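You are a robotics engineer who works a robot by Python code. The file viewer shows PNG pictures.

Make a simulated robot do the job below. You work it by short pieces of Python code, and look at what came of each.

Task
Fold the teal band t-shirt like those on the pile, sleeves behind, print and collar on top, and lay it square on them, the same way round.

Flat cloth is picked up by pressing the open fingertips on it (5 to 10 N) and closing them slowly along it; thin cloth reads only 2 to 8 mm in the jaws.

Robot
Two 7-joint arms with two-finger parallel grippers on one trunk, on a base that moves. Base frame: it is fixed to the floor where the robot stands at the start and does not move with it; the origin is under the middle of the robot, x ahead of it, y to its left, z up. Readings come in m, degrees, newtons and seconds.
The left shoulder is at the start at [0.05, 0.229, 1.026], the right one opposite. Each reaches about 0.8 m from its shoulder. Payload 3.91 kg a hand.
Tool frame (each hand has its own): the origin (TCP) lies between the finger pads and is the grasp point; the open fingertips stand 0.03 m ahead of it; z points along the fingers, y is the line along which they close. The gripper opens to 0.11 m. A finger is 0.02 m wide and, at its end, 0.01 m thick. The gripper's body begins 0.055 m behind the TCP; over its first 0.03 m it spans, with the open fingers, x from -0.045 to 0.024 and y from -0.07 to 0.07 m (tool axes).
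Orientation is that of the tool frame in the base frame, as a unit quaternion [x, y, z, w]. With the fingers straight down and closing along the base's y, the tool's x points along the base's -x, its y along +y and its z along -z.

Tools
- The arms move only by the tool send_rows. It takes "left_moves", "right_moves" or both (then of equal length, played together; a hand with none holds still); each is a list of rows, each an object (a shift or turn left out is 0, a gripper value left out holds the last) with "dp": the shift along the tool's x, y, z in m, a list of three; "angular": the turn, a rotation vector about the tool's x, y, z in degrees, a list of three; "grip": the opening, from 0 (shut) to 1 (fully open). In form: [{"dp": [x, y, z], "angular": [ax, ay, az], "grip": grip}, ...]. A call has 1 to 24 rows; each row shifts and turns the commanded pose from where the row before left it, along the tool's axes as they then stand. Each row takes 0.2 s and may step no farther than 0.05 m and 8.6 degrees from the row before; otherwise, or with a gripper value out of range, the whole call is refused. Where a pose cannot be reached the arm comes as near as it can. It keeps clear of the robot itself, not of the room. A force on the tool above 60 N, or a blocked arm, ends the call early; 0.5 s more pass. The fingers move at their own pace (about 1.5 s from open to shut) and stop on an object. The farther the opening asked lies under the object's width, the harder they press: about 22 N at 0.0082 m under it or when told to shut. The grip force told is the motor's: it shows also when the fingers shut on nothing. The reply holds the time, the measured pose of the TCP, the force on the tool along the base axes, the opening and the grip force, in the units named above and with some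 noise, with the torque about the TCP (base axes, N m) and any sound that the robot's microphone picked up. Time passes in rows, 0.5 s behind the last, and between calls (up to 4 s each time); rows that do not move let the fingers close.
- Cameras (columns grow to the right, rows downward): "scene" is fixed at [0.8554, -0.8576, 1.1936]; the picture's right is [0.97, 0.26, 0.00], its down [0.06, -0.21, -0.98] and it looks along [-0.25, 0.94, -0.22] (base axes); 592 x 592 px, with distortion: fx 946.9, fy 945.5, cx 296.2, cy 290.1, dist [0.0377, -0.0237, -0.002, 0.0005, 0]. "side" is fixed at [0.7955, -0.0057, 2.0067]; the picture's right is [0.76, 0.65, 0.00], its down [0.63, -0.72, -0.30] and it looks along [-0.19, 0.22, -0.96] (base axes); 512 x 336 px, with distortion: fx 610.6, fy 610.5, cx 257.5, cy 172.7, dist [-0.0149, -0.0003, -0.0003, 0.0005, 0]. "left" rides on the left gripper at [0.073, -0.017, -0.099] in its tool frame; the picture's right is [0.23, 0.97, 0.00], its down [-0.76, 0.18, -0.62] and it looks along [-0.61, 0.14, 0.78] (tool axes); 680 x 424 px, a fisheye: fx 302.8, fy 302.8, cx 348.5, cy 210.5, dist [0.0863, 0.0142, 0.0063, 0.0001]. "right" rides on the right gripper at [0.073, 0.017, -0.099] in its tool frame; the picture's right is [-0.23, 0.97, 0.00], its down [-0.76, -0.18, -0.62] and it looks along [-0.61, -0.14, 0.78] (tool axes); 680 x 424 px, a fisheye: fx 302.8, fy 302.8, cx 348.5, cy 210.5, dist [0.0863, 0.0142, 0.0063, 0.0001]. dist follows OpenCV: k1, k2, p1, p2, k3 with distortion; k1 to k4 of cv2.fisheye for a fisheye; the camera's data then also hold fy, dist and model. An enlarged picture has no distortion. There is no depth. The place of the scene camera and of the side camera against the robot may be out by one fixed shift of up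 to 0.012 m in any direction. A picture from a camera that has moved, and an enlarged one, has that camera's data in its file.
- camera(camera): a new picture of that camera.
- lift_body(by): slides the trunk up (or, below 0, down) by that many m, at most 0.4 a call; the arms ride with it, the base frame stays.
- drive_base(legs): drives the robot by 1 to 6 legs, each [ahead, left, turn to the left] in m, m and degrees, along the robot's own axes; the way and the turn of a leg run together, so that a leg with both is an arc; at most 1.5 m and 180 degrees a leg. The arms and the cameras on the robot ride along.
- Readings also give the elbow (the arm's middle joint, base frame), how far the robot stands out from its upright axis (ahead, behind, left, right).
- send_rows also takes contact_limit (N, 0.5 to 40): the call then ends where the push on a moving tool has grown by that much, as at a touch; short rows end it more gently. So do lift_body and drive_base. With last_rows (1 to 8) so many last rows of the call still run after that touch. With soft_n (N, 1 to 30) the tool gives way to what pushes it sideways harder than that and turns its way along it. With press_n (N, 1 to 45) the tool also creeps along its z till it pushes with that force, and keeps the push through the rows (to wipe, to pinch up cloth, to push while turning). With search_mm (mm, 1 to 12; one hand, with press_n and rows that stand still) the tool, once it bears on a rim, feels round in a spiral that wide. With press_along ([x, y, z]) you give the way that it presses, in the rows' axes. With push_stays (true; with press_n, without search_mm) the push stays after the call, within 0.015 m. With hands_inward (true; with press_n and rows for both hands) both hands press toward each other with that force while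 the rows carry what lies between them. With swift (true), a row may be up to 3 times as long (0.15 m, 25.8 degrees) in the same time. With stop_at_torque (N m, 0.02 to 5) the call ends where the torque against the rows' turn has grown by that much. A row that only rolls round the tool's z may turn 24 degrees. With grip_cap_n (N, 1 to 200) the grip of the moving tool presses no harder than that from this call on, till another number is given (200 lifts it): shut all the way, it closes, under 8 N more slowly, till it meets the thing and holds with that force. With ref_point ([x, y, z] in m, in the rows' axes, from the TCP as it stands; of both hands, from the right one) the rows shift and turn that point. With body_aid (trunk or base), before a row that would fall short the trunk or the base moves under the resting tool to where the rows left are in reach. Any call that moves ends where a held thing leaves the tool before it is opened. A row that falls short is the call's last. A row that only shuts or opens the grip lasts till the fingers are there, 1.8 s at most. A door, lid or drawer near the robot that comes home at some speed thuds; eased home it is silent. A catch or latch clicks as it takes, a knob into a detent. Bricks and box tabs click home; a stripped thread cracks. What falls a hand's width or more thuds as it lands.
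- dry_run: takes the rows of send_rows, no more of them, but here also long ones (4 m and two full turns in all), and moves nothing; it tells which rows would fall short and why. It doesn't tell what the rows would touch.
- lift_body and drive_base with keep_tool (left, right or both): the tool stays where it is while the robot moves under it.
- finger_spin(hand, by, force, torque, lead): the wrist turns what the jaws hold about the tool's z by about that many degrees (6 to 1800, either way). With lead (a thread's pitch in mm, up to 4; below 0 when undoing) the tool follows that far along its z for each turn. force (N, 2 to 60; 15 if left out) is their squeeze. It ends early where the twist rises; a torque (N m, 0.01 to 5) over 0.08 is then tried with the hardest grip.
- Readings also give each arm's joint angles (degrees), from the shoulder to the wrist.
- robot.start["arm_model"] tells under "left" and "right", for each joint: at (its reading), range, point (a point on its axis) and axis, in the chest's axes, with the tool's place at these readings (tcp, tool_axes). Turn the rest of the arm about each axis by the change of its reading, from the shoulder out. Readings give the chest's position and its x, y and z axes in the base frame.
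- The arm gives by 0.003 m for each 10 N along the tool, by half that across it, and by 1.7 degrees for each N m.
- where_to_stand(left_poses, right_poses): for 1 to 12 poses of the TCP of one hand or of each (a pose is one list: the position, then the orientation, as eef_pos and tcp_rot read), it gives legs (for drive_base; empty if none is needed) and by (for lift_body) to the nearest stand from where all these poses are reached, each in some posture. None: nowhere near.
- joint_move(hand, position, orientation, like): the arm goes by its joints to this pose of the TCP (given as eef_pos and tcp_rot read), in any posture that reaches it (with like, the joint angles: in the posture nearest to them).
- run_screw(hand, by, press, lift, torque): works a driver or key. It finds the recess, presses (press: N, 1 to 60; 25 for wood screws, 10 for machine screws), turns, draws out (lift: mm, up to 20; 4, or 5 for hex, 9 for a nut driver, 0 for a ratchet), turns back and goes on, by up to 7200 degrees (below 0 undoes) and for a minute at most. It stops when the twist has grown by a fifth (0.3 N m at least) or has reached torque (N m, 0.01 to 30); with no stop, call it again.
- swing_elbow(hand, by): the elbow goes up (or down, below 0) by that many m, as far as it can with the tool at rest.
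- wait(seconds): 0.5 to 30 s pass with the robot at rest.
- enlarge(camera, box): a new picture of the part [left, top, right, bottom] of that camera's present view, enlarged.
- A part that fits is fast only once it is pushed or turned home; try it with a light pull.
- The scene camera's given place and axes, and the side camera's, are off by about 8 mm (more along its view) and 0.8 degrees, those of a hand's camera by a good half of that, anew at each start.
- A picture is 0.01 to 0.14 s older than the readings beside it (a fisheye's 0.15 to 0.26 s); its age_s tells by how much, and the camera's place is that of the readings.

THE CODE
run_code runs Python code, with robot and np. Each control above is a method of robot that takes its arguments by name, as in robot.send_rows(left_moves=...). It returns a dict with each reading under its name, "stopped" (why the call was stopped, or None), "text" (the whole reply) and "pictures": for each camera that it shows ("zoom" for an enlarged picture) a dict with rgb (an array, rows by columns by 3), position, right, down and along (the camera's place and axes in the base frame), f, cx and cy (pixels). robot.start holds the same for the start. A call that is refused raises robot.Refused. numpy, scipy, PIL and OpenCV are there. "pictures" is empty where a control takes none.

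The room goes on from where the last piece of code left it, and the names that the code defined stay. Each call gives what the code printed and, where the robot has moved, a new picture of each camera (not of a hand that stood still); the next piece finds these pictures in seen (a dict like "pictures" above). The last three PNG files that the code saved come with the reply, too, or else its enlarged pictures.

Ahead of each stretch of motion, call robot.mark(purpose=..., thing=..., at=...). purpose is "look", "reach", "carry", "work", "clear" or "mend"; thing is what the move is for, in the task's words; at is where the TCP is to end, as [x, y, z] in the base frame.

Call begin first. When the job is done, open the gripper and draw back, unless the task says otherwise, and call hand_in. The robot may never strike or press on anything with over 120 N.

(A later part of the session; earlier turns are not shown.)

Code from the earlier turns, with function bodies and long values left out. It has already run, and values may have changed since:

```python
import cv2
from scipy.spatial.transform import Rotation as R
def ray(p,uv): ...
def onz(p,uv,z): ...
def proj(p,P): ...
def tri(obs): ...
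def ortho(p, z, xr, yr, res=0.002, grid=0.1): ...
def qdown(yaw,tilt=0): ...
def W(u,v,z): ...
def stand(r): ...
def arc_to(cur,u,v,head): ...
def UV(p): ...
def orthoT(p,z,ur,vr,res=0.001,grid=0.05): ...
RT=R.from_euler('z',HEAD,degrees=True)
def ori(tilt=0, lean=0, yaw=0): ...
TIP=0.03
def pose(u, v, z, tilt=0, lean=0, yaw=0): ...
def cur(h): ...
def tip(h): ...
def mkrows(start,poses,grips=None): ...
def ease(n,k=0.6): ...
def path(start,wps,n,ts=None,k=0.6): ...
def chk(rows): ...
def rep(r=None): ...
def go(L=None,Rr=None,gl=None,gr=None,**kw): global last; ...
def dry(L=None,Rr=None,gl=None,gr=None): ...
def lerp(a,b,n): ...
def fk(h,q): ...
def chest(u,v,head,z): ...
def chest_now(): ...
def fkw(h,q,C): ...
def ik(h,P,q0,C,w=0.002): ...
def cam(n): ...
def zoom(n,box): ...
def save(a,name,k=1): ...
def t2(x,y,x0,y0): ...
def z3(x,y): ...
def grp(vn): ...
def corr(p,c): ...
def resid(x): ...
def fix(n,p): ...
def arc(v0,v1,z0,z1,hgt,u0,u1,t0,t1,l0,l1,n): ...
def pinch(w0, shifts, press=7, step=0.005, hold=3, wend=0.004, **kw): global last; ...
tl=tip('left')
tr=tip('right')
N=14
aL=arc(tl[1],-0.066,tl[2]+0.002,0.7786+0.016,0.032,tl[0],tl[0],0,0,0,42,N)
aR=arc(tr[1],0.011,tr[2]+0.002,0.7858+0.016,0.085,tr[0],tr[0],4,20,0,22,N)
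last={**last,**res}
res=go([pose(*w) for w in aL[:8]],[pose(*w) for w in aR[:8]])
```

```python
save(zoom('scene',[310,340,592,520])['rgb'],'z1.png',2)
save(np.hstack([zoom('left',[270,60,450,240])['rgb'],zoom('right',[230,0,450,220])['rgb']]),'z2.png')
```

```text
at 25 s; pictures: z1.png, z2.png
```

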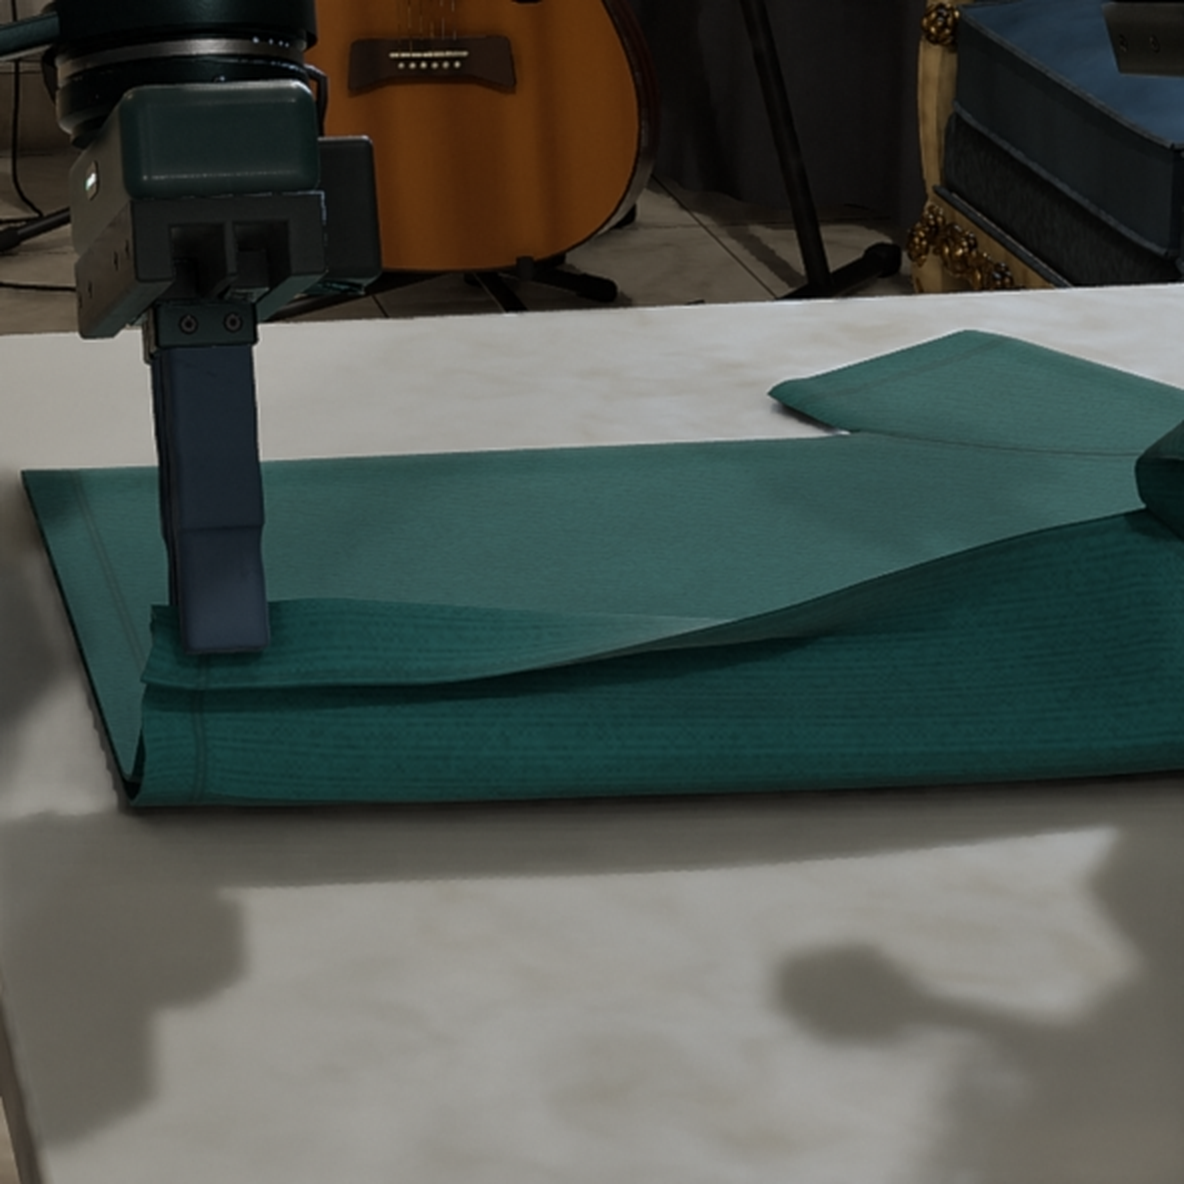

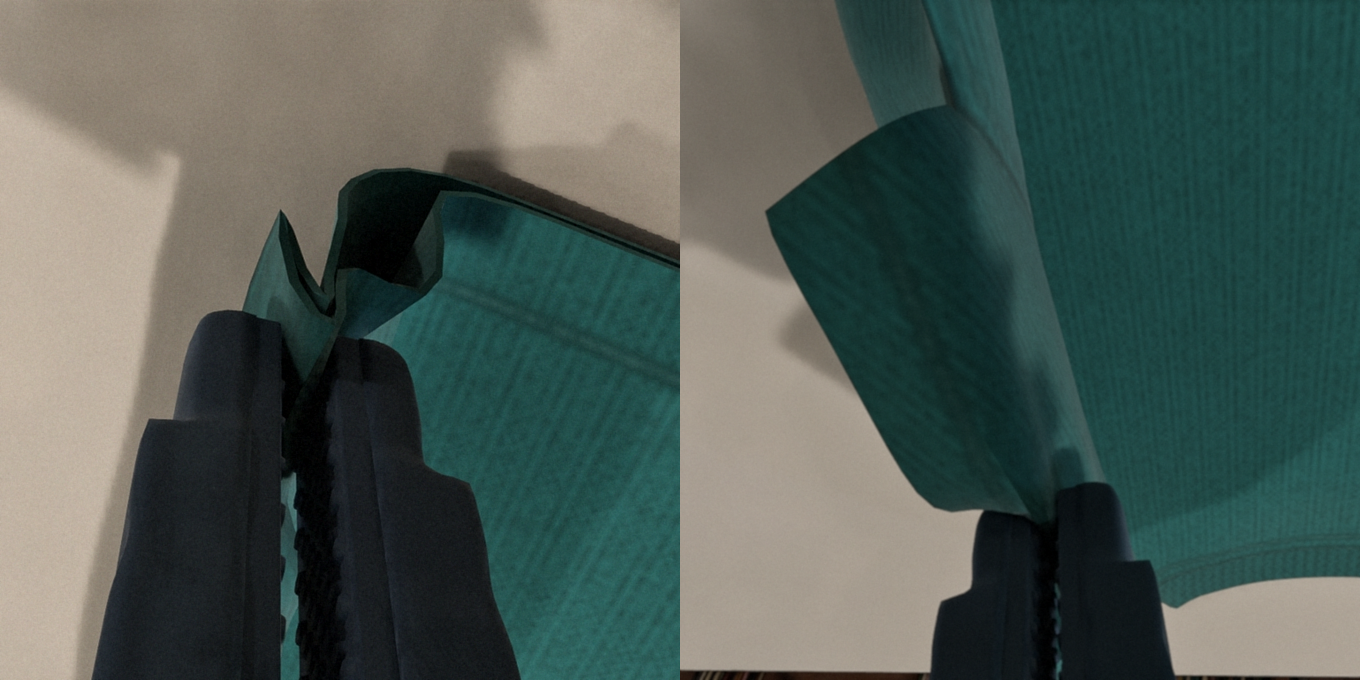

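```python
rep()
def remain(a,lean_end,tilt_end,i0=8):
    out=[]
    l0=a[i0-1][4];t0=a[i0-1][3];m=len(a)-i0
    for j,w in enumerate(a[i0:]):
        f=ease(m,0.5)[j]; out.append((w[0],w[1],w[2],t0+(tilt_end-t0)*f,l0+(lean_end-l0)*f))
    return out
for le,te in((36,28),(30,26),(22,20)):
    bR=remain(aR,le,te); bL=remain(aL,44,0)
    print(le,te); d=dry([pose(*w) for w in bL],[pose(*w) for w in bR])
    if 'every row' in d['text']:
        res=go([pose(*w) for w in bL],[pose(*w) for w in bR]); break
```

```text
t 23.6 stopped None
left tip [ 0.0118 -0.0843  0.8181] z [-0.005 -0.412 -0.911] y [-0.007  0.911 -0.412] F [ 0.3 -0.3  0.2] w 0.0051 g 2.0 elbow [0.06  0.301 1.054] q [95.7, 21.8, -96.9, 124.5, 85.9, -59.4, 105.1]
right tip [ 0.3134 -0.0665  0.8752] z [ 0.235 -0.211 -0.949] y [-0.003  0.976 -0.218] F [-0.  -0.1 -0.3] w 0.0032 g 21.7 elbow [ 0.062 -0.245  1.097] q [104.0, 1.9, -104.5, 57.1, -89.1, 87.6, -128.7]
  > left joints allow a turn about the tool's z of: [270.0, -70.0]
  > right joints allow a turn about the tool's z of: [300.0, -40.0]
36 28
every row is in reach
t 26.4 stopped None
left tip [ 0.0113 -0.0661  0.7948] z [ 0.002 -0.695 -0.719] y [ 0.004  0.719 -0.695] F [-0.  -0.3  0.2] w 0.0051 g 2.7 elbow [0.018 0.385 0.993] q [83.2, 39.1, -99.9, 132.3, 70.7, -39.4, 98.0]
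right tip [0.3148 0.0103 0.8018] z [ 0.468 -0.523 -0.712] y [ 0.     0.806 -0.592] F [-0.  -0.1 -0.1] w 0.0032 g 21.8 elbow [ 0.038 -0.112  1.019] q [89.9, -23.5, -111.6, 36.7, -114.9, 91.6, -127.4]
  > left joints allow a turn about the tool's z of: [360.0, -80.0]
  > right joints allow a turn about the tool's z of: [310.0, -40.0]
at 26 s; pictures: scene, right, left, side
```

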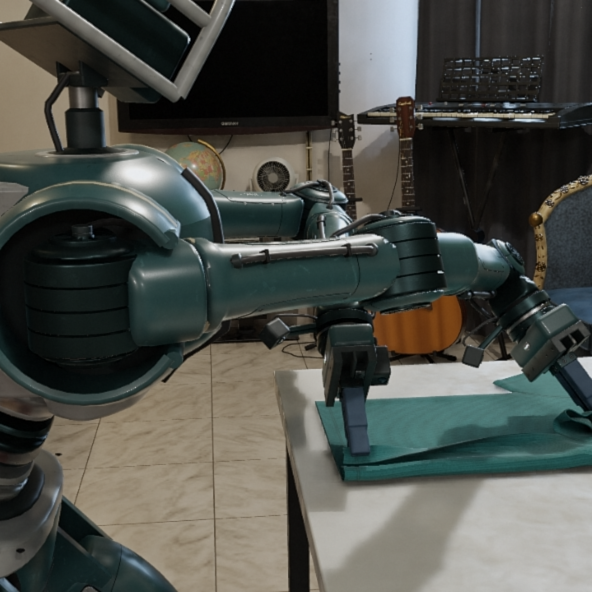

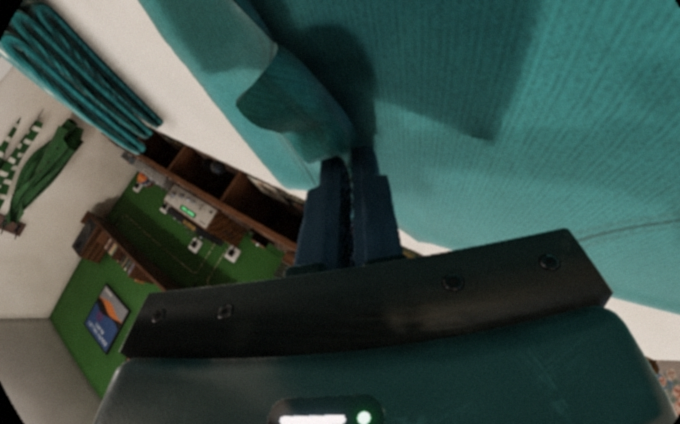

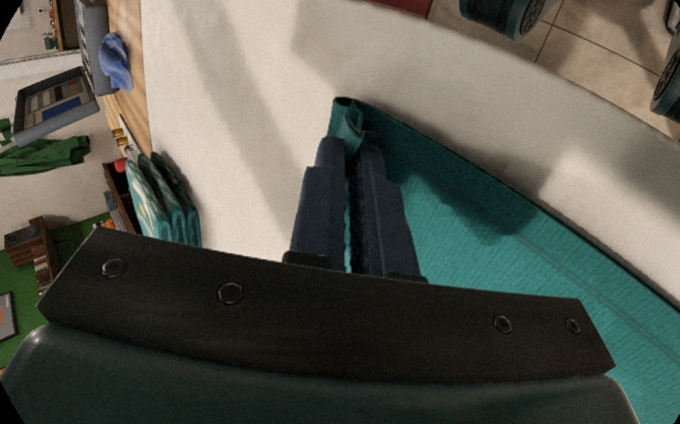

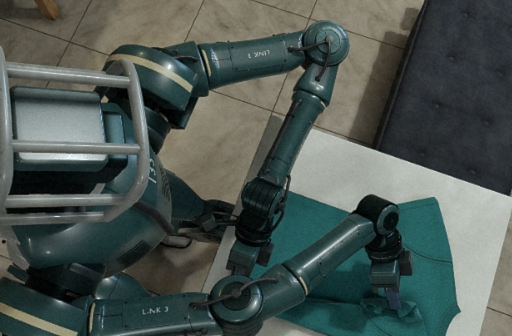

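```python
def snap(names=('side','scene','left','right')): return {n:fix(n,cam(n)) for n in names}
P5=snap()
save(np.hstack([orthoT(P5[n],0.787,(-0.06,0.48),(-0.16,0.06),0.0006,0.02) for n in ('scene','left','right','side')]),'o.png')
save(zoom('scene',[310,360,592,500])['rgb'],'z1.png',2)
```

```text
at 27 s; pictures: o.png, z1.png
```

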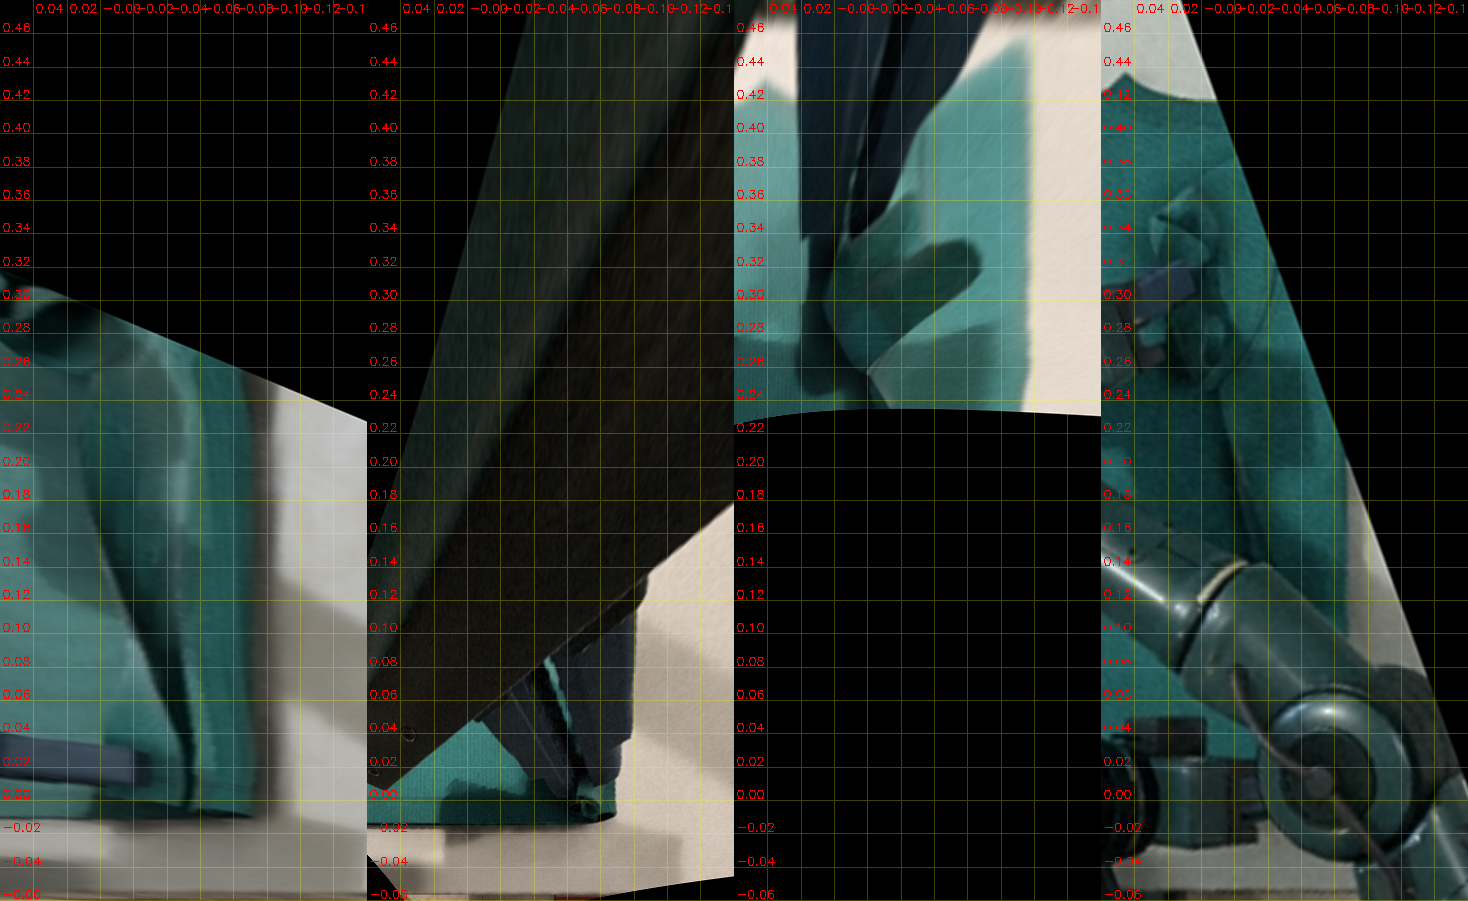

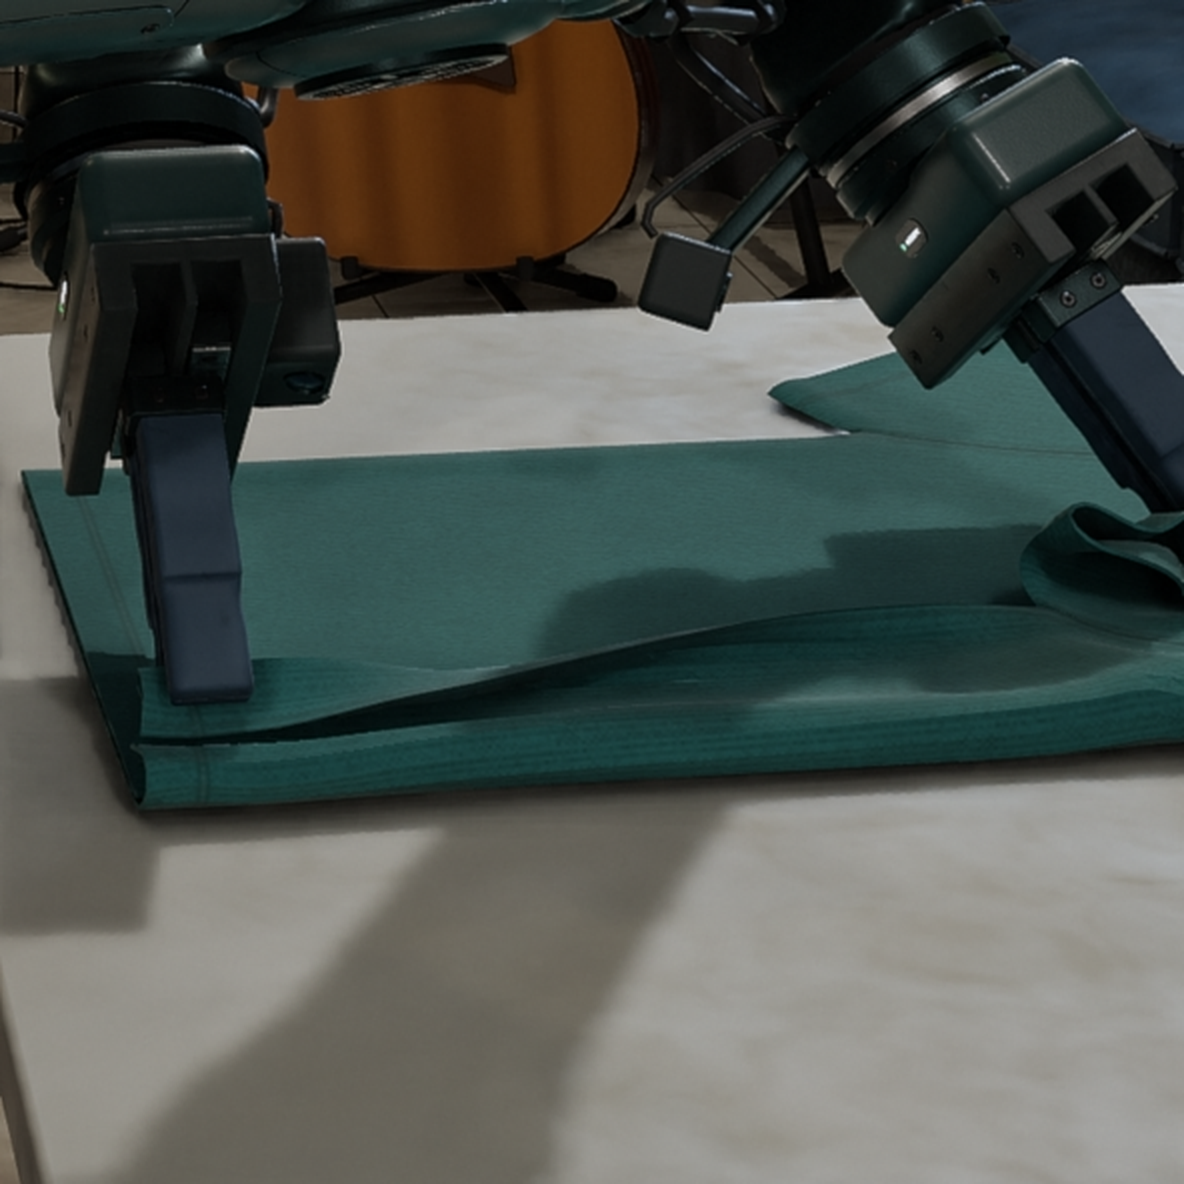

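```python
def release_path(h,sg,wps,n,w=0.04):
    # sg: side (tool y) of the lower finger, which stays put while the jaws open
    p,Q=cur(h); out=[];g=[]
    for dy,dz,gw in((0.005,0,0.015),(0.011,0.002,0.028),(0.016,0.008,w)):
        out.append((p+Q.apply([0,-sg*dy,-dz]),Q)); g.append(gw/0.11)
    out+=path(out[-1],wps,n,k=0.3); g+=[w/0.11]*n
    return out,g
L,gl=release_path('left',1,[pose(0.012,-0.025,0.825,0,42),pose(0.04,0.07,0.87,0,25),pose(0.14,0.19,0.90,6,0)],13)
Rr,gr=release_path('right',1,[pose(0.30,0.05,0.835,28,32),pose(0.25,0.02,0.885,22,15),pose(0.13,-0.06,0.92,6,0)],13)
print(chk(mkrows(cur('left'),L)),chk(mkrows(cur('right'),Rr)))
def segd(a,b,c,d):
    t=np.linspace(0,1,15)[:,None]; A=a+(b-a)*t;B=c+(d-c)*t
    return np.linalg.norm(A[:,None]-B[None],axis=2).min()
def clear(L,Rr):
    C=chest_now(); q={h:last[h+'_joint angles'] for h in('left','right')}; out=[]
    for pl,pr in zip(L,Rr):
        ch={}
        for h,P in(('left',pl),('right',pr)):
            q[h],e,a,pts=ik(h,P,q[h],C); ch[h]=[pts[1],pts[3],pts[5],P[0]+P[1].apply([0,0,-0.055]),P[0]+P[1].apply([0,0,0.03])]
        out.append(round(min(segd(ch['left'][i],ch['left'][i+1],ch['right'][j],ch['right'][j+1]) for i in range(4) for j in range(4)),3))
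    return [float(o) for o in out]
print(clear(L,Rr))
d=dry(L,Rr,gl,gr)
```

```text
(np.float64(0.0255), np.float64(4.37)) (np.float64(0.0257), np.float64(5.23))
[0.137, 0.137, 0.138, 0.139, 0.142, 0.141, 0.145, 0.153, 0.155, 0.159, 0.168, 0.181, 0.194, 0.209, 0.229, 0.25]
right hand would fall short: row 5 (row 5: joint 2 at its end (1 is at the shoulder); short by 0.017 m and 1.0 degrees; another posture of the arm reaches the last pose; with body_aid the robot looks for a place from which the rows are in reach)
at 27 s; pictures: scene, side
```

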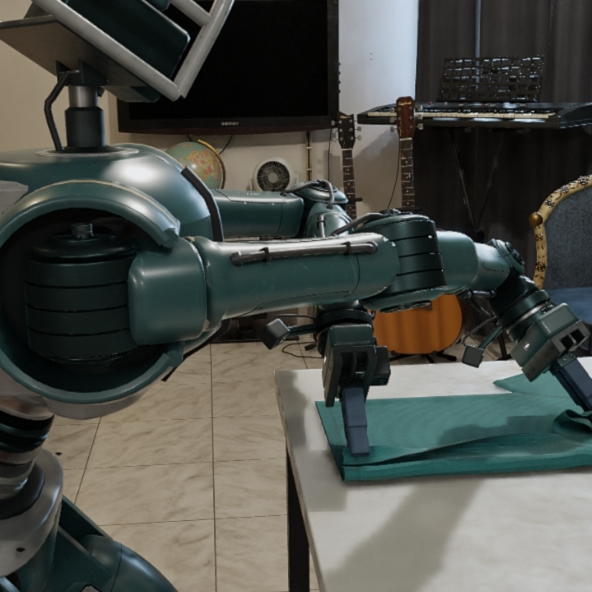

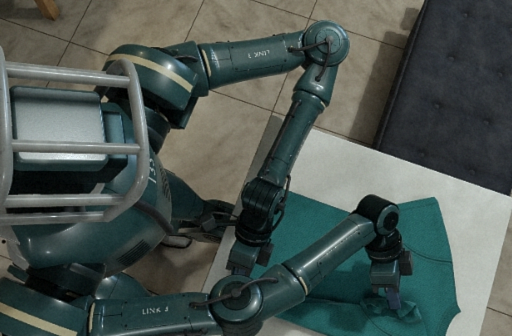

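```python
Rr,gr=release_path('right',1,[pose(0.305,0.042,0.832,26,19),pose(0.25,0.02,0.885,20,8),pose(0.13,-0.05,0.92,6,0)],13)
print(chk(mkrows(cur('right'),Rr)),clear(L,Rr))
d=dry(L,Rr,gl,gr)
if 'every row' in d['text']:
    robot.mark(purpose='clear',thing='right side fold of the teal t-shirt',at=[float(x) for x in Rr[-1][0]])
    res=go(L,Rr,gl,gr)
```

```text
(np.float64(0.0278), np.float64(6.31)) [0.137, 0.137, 0.138, 0.146, 0.157, 0.165, 0.171, 0.175, 0.174, 0.176, 0.18, 0.183, 0.188, 0.2, 0.219, 0.24]
every row is in reach
t 30.3 stopped None
left tip [0.1402 0.19   0.899 ] z [ 0.099 -0.004 -0.995] y [ 0.004  1.    -0.003] F [ 0.2 -0.4  0.1] w 0.04 g 0.0 elbow [-0.043  0.443  1.093] q [110.5, 53.5, -97.0, 114.1, 100.1, -90.7, 60.6]
right tip [ 0.1303 -0.0504  0.9194] z [ 0.107  0.007 -0.994] y [-0.003  1.     0.007] F [0.3 0.3 0.1] w 0.04 g 0.1 elbow [ 0.051 -0.342  1.083] q [100.6, 20.2, -81.3, 101.9, -83.6, 98.6, -98.1]
  > left joints allow a turn about the tool's z of: [230.0, -110.0]
  > right joints allow a turn about the tool's z of: [270.0, -70.0]
at 30 s; pictures: scene, right, left, side
```

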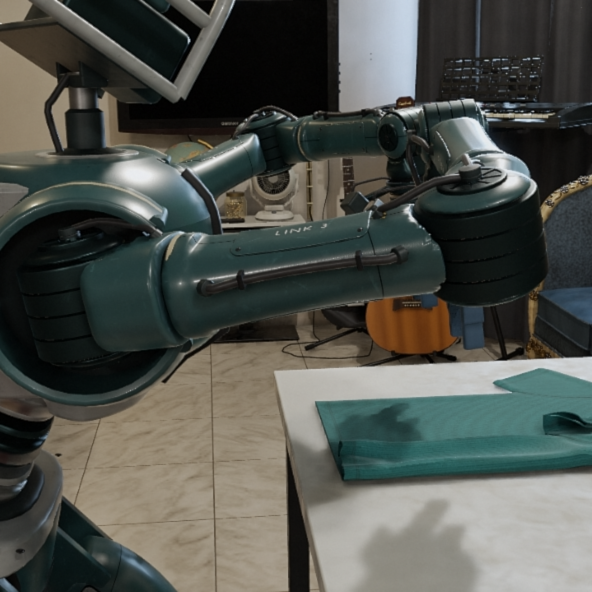

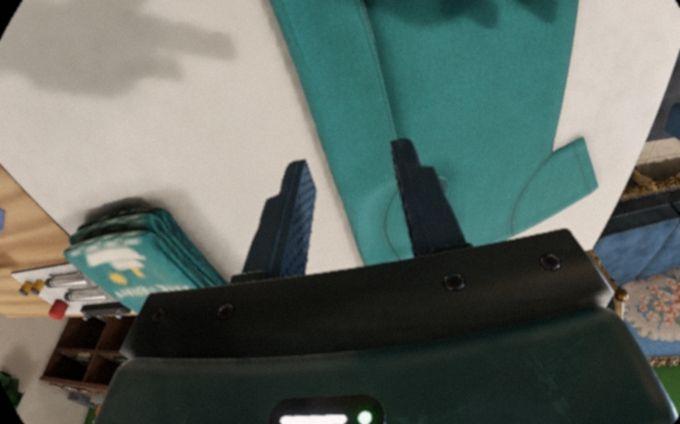

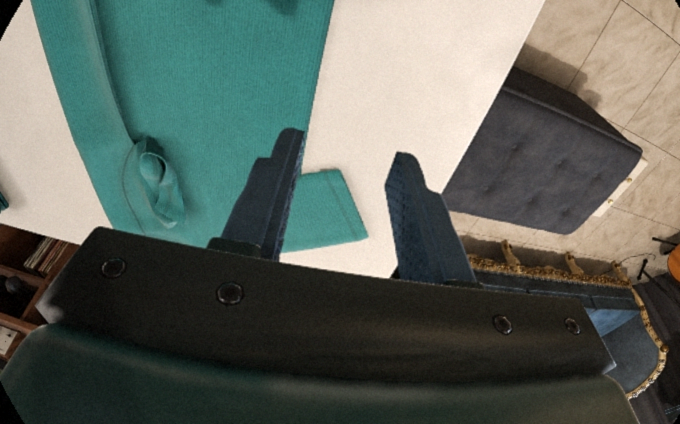

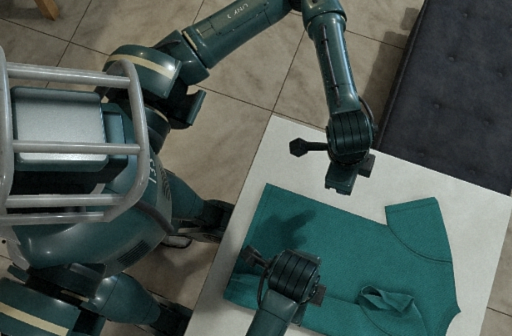

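```python
P6=snap()
save(np.hstack([zoom('left',[90,110,220,240])['rgb'],cv2.resize(zoom('side',[335,265,435,335])['rgb'],(971,680))]),'z1.png')
save(zoom('scene',[480,380,592,480])['rgb'],'z2.png')
save(np.hstack([orthoT(P6[n],0.787,(-0.06,0.48),(-0.14,0.29),0.0008,0.02) for n in ('left','right','side')]),'o.png')
```

```text
at 30 s; pictures: z1.png, z2.png, o.png
```

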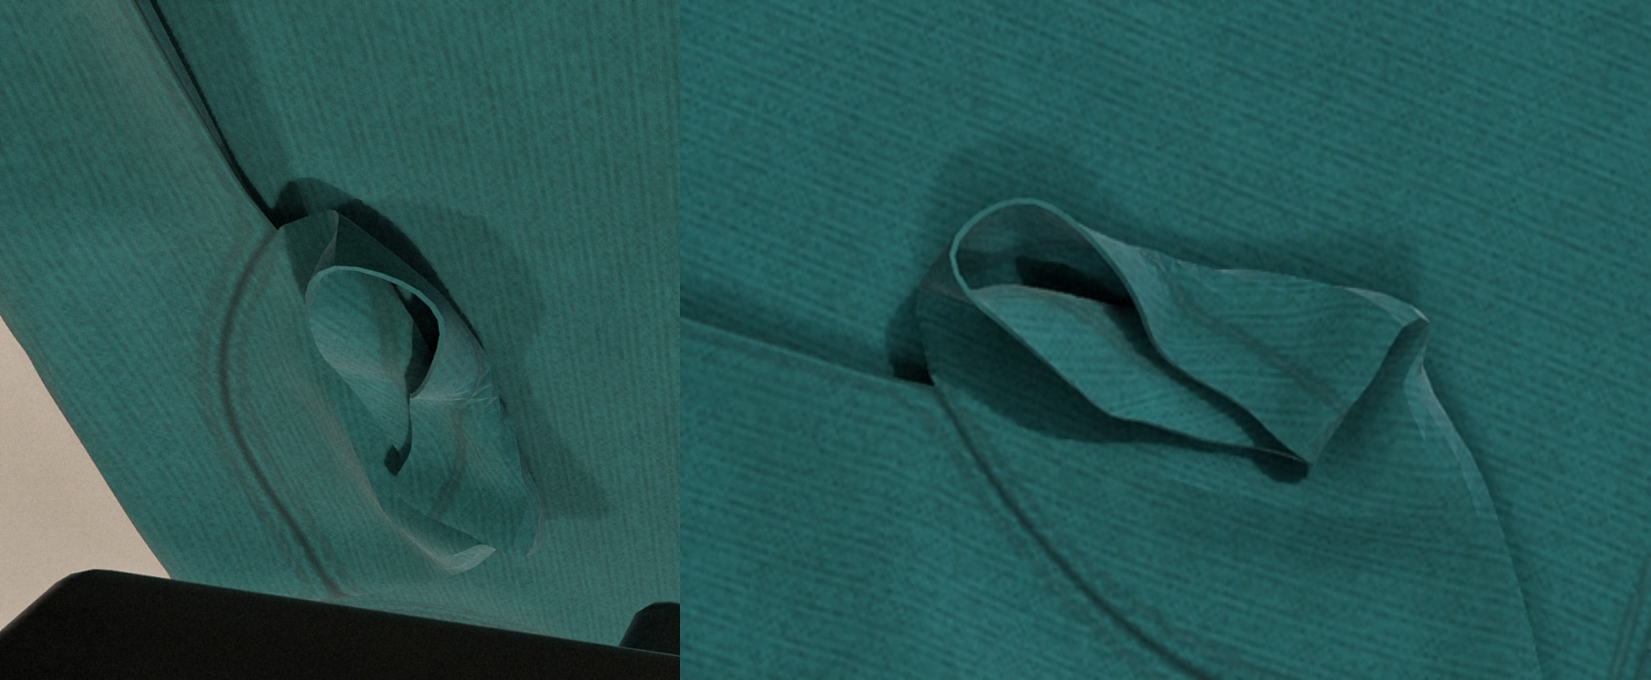

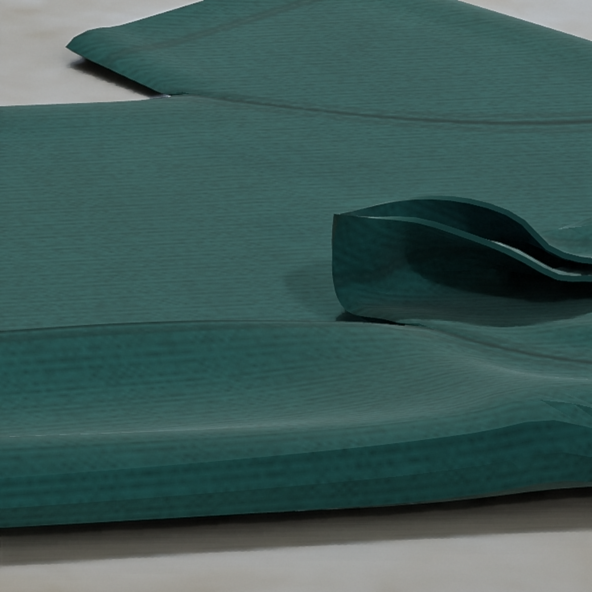

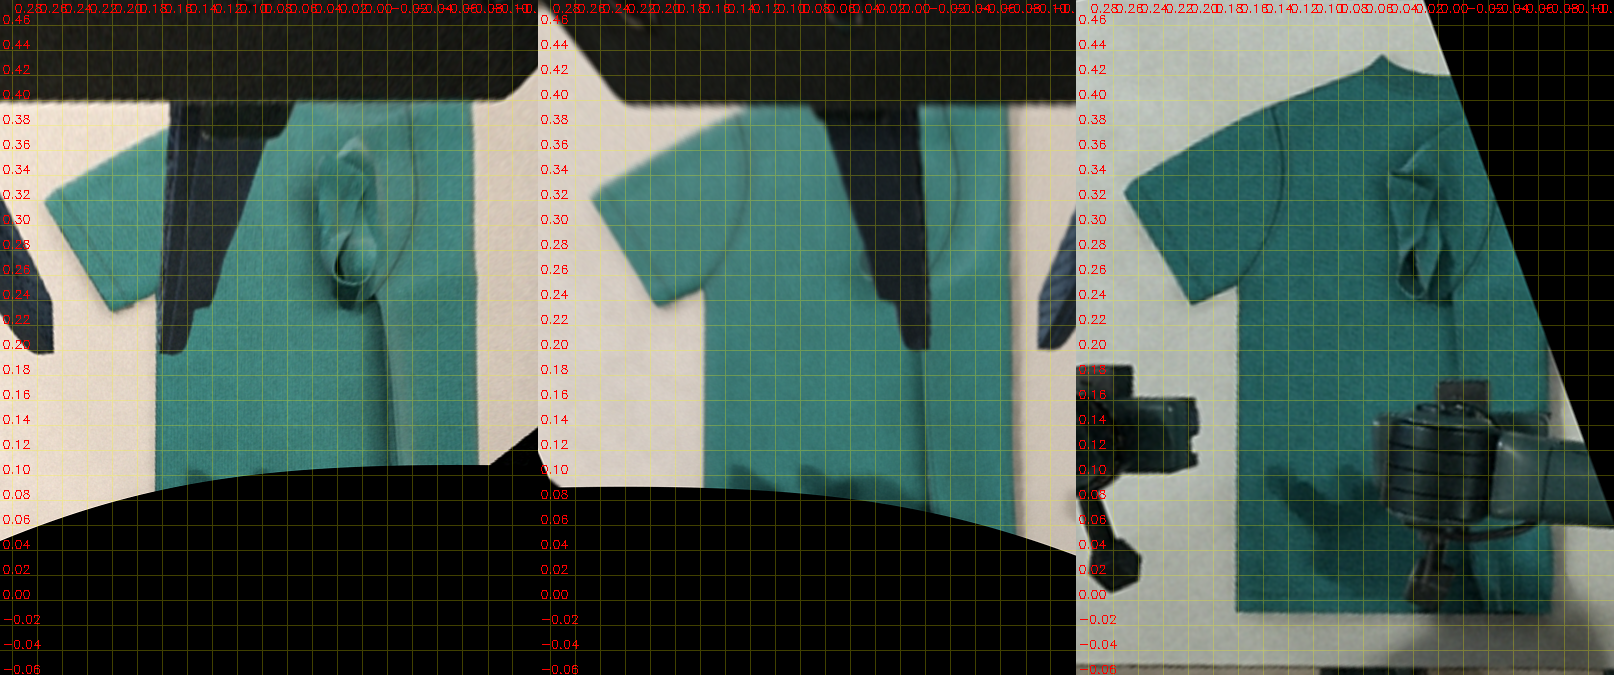

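```python
A=path(cur('right'),[pose(0.25,-0.045,0.85,16),pose(0.297,-0.03,0.804,20),pose(0.298,-0.012,0.801,20)],8,k=0.3)
B=[pose(*w) for w in lerp((0.298,-0.012,0.801,20,0),(0.300,0.072,0.800,22,6),7)]
Cc=path(B[-1],[pose(0.285,0.085,0.83,20,4),pose(0.16,0.06,0.88,8,0),pose(0.08,0.06,0.885,2,0)],9,k=0.4)
Rr=A+B+Cc
gr=list(np.linspace(0.04,0.0,5)[1:]/0.11)+[0.0]*13+list(np.linspace(0,0.04,5)[1:]/0.11)+[0.04/0.11]*3
print(len(Rr),len(gr),chk(mkrows(cur('right'),Rr)),clear([cur('left')]*24,Rr))
d=dry(None,Rr,None,gr)
if 'every row' in d['text']:
    robot.mark(purpose='mend',thing='stroke the curled right sleeve of the teal t-shirt flat',at=[float(x) for x in B[-1][0]])
    res=go(None,Rr,None,gr)
    save(zoom('side',[330,250,470,336])['rgb'],'z1.png',2)
```

```text
24 24 (np.float64(0.0359), np.float64(3.08)) [0.242, 0.245, 0.245, 0.245, 0.244, 0.246, 0.242, 0.223, 0.209, 0.195, 0.181, 0.168, 0.155, 0.142, 0.13, 0.126, 0.121, 0.118, 0.119, 0.125, 0.131, 0.132, 0.136, 0.139]
every row is in reach
t 35.6 stopped None
left tip [0.1403 0.1901 0.8991] z [ 0.1   -0.006 -0.995] y [ 0.002  1.    -0.006] F [ 0.1 -0.1 -0.1] w 0.04 g 0.1 elbow [-0.044  0.443  1.093] q [110.4, 53.6, -97.0, 114.1, 99.9, -90.6, 60.6]
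right tip [0.0797 0.059  0.8849] z [ 0.036 -0.002 -0.999] y [ 0.002  1.    -0.002] F [ 0.2 -0.2  0.1] w 0.0405 g 0.1 elbow [ 0.068 -0.239  1.066] q [96.9, 0.8, -82.7, 93.6, -84.7, 97.2, -87.0]
  > right joints allow a turn about the tool's z of: [260.0, -80.0]
at 36 s; pictures: scene, right, side, z1.png
```

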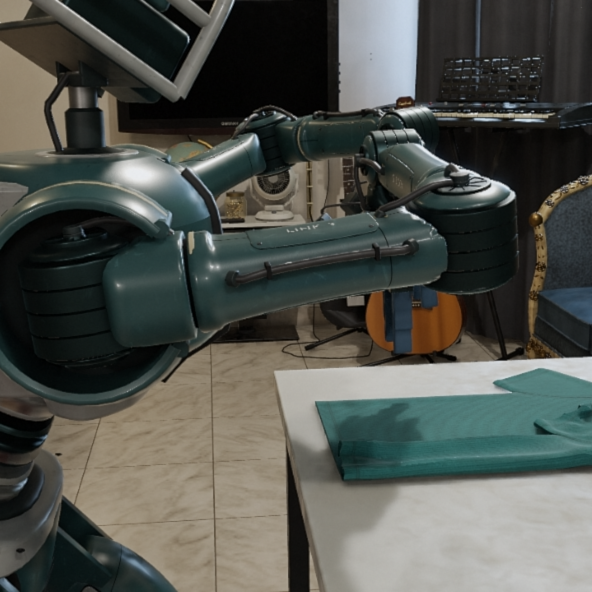

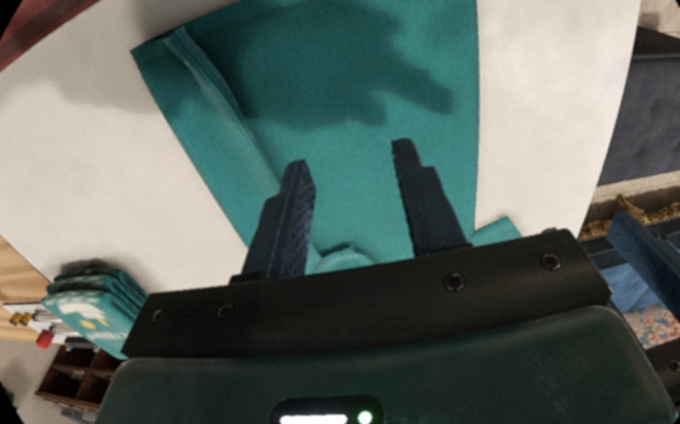

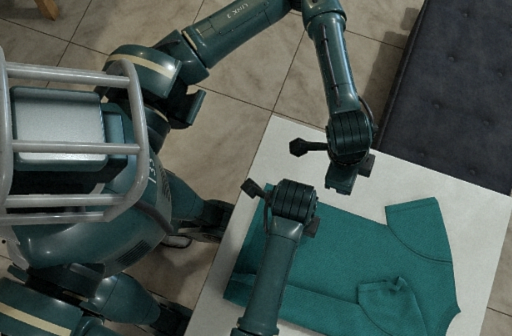

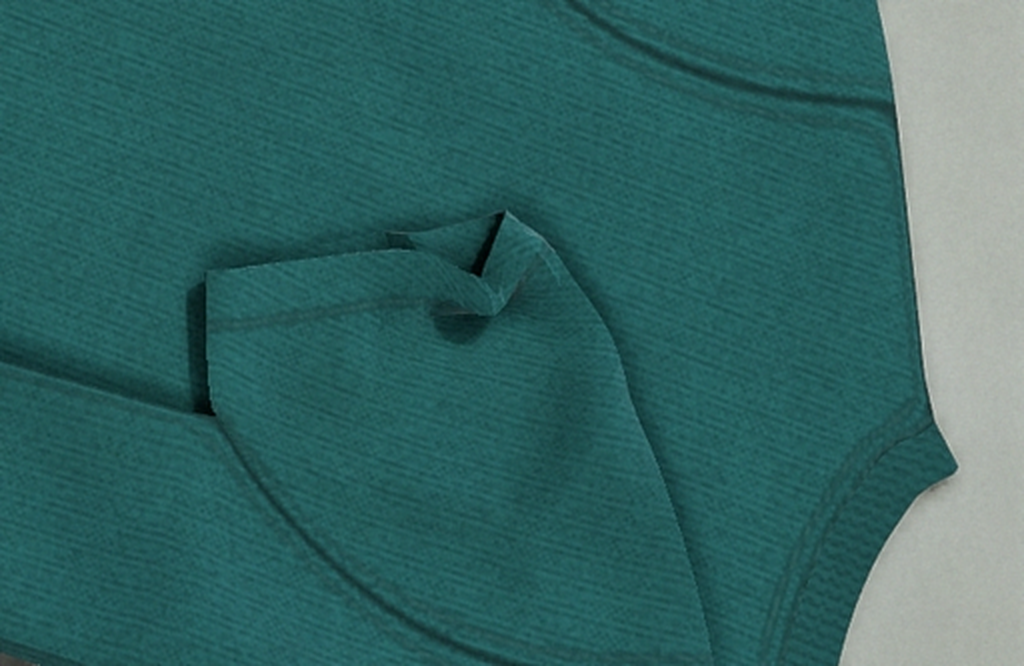

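```python
P7=snap()
save(np.hstack([zoom('right',[115,0,275,160])['rgb'],cv2.resize(zoom('scene',[315,410,405,500])['rgb'],(680,680))]),'z1.png')
save(np.hstack([orthoT(P7[n],0.785,(-0.06,0.48),(-0.14,0.29),0.0008,0.05) for n in ('left','right','side')]),'o.png')
```

```text
at 36 s; pictures: z1.png, o.png
```

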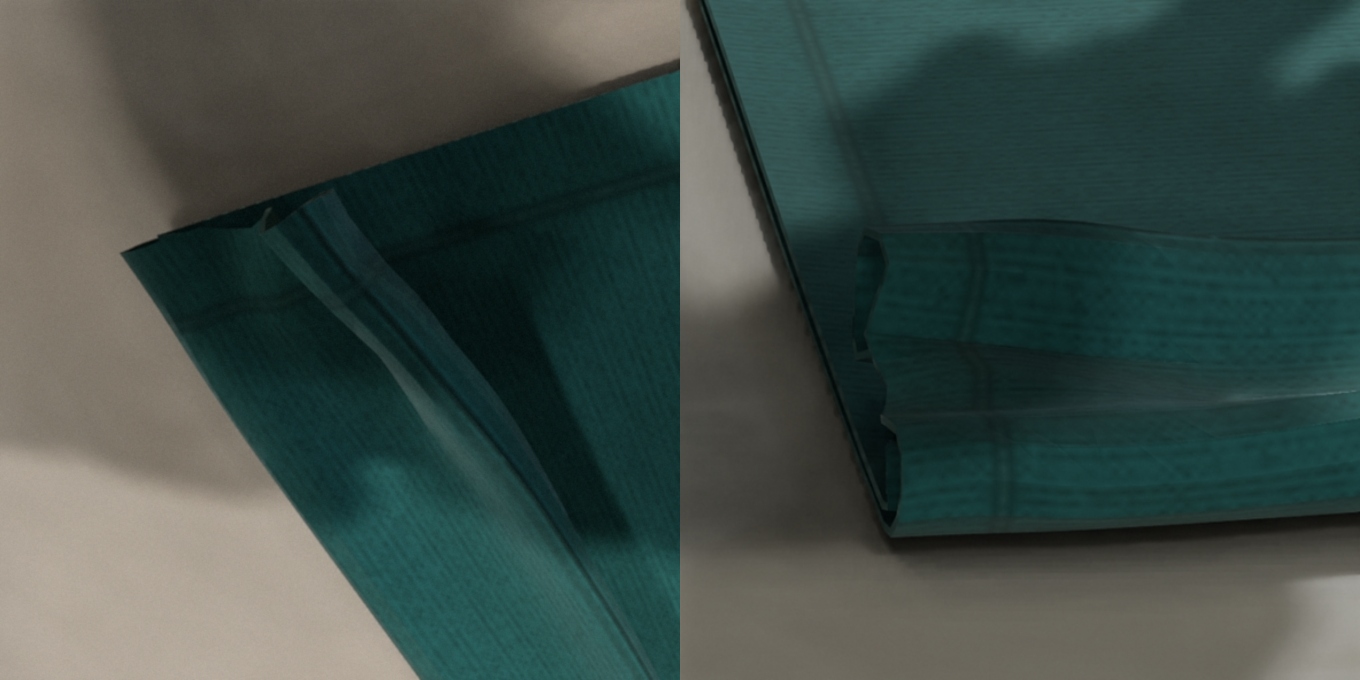

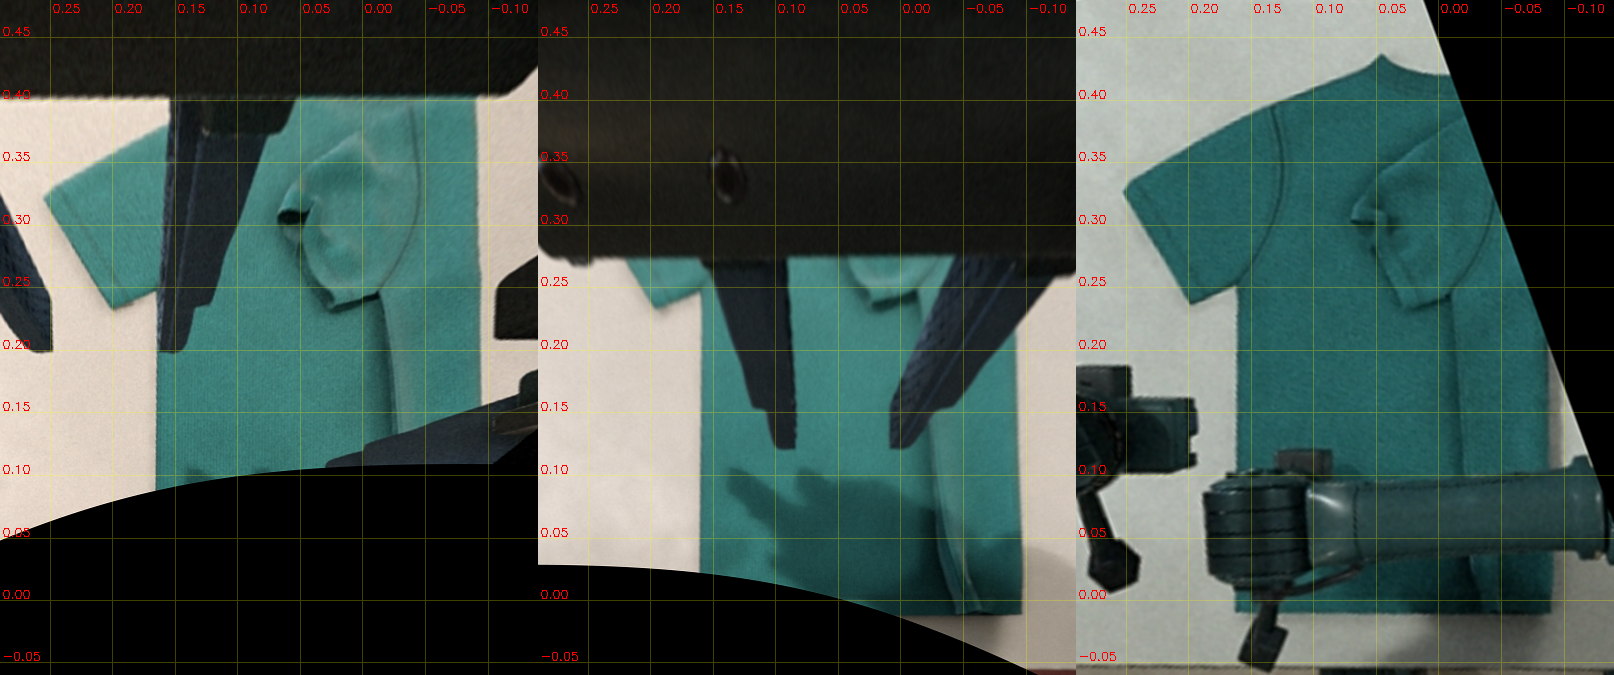

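```python
n=11
L=path(cur('left'),[pose(0.27,0.21,0.86,3,0,24),pose(0.307,0.204,0.797,0,0,31.5)],n)
Rr=path(cur('right'),[pose(0.025,0.095,0.845),pose(0.012,0.132,0.80)],n)
def flipori(t,lean_end,yaw0,sgn=1):
    th=180*t; c=np.array([np.cos(np.radians(yaw0)),np.sin(np.radians(yaw0)),0])
    return RT*R.from_euler('x',sgn*th,degrees=True)*R.from_rotvec(-sgn*c*np.radians(th-lean_end*t))*RT.inv()*ori(0,0,yaw0)
def tp(u,v,z,Q): return W(u,v,z)-Q.apply([0,0,TIP]),Q
def foldL(tl,tr,N=16):
    a=arc(tl[1],-0.002,tl[2]+0.002,tl[2]+0.022,0.08,tl[0],tl[0],0,0,0,0,N); tt=ease(N,0.3)
    Lf=[tp(w[0],w[1],w[2],flipori(t,38,31.5)) for w,t in zip(a,tt)]
    b=arc(tr[1],0.064,tr[2]+0.002,tr[2]+0.016,0.032,tr[0],tr[0],0,0,0,-44,N)
    return Lf,[pose(*w) for w in b]
Lf,Rf=foldL((0.316,0.19,0.781),(0.012,0.115,0.784))
print(chk(mkrows(cur('left'),L)),chk(mkrows(cur('right'),Rr)),chk(mkrows(Lf[0],Lf[1:])))
print([(RT.inv()*q).apply([0,0,1]).round(2) for p,q in Lf[3::4]])
print(clear(L+Lf,Rr+Rf))
d=dry(L[2::2]+Lf,Rr[2::2]+Rf)
```

```text
(np.float64(0.0234), np.float64(4.27)) (np.float64(0.015), np.float64(0.43)) (np.float64(0.0241), np.float64(6.79))
[array([ 0.27,  0.21, -0.94]), array([ 0.49,  0.33, -0.81]), array([ 0.49,  0.39, -0.78]), array([ 0.32,  0.52, -0.79])]
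[0.148, 0.162, 0.18, 0.202, 0.217, 0.226, 0.228, 0.215, 0.2, 0.187, 0.178, 0.193, 0.204, 0.214, 0.21, 0.203, 0.195, 0.187, 0.18, 0.175, 0.173, 0.172, 0.174, 0.175, 0.176, 0.174, 0.169]
every row is in reach
at 36 s; pictures: scene, side
```

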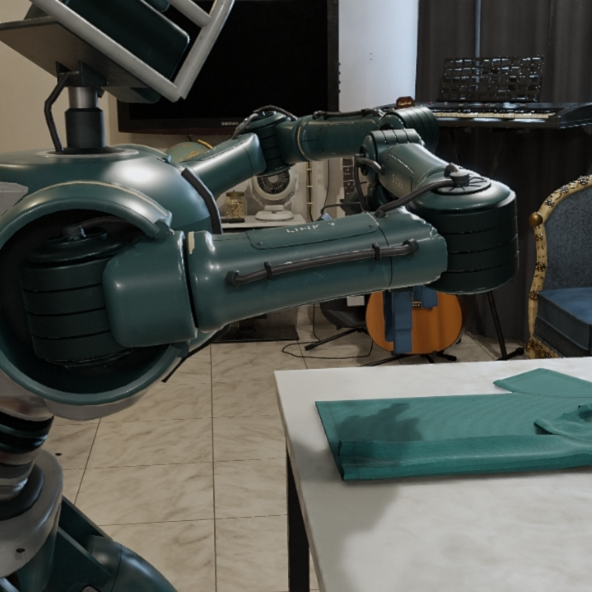

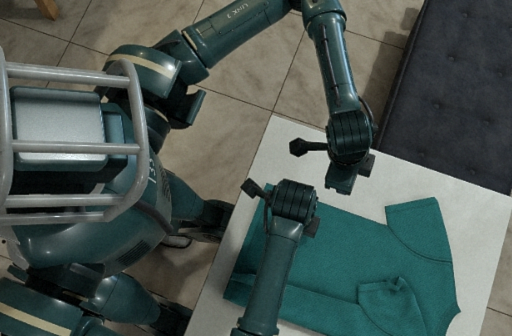

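```python
robot.mark(purpose='reach',thing='left sleeve and left hem corner of the teal t-shirt',at=[float(x) for x in L[-1][0]])
res=go(L,Rr)
P8=snap(('left','right'))
def foot(im,h,ur,vr,res_,w):
    p,Q=cur(h)
    for sg in(1,-1):
        c=[UV(p+Q.apply([x,sg*y,TIP])) for x,y in((0.01,w/2+0.002),(-0.01,w/2+0.002),(-0.01,w/2+0.011),(0.01,w/2+0.011))]
        cv2.polylines(im,[np.array([[(vr[1]-a[1])/res_,(ur[1]-a[0])/res_] for a in c]).round().astype(np.int32)],True,(255,0,255),1)
    return im
a=foot(orthoT(P8['left'],0.784,(0.23,0.37),(0.13,0.29),0.00025,0.02),'left',(0.23,0.37),(0.13,0.29),0.00025,0.04)
b=foot(orthoT(P8['right'],0.784,(-0.04,0.10),(0.05,0.21),0.00025,0.02),'right',(-0.04,0.10),(0.05,0.21),0.00025,0.04)
m=min(len(a),len(b)); save(np.hstack([a[:m],b[:m]]),'o.png')
```

```text
t 38.3 stopped None
left tip [0.3071 0.2041 0.7979] z [ 0.002  0.004 -1.   ] y [-0.523  0.852  0.003] F [ 0.3 -0.  -0.1] w 0.04 g 0.0 elbow [0.043 0.345 1.049] q [95.6, 30.3, -102.7, 62.7, 98.6, -83.5, 63.5]
right tip [0.0115 0.1326 0.7996] z [-0.002  0.    -1.   ] y [0.002 1.    0.   ] F [ 0.2  0.2 -0.1] w 0.0405 g 0.1 elbow [ 0.058 -0.165  1.022] q [89.3, -13.1, -90.6, 90.3, -90.5, 89.5, -77.2]
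  > left joints allow a turn about the tool's z of: [230.0, -110.0]
  > right joints allow a turn about the tool's z of: [250.0, -90.0]
at 38 s; pictures: scene, right, left, side, o.png
```

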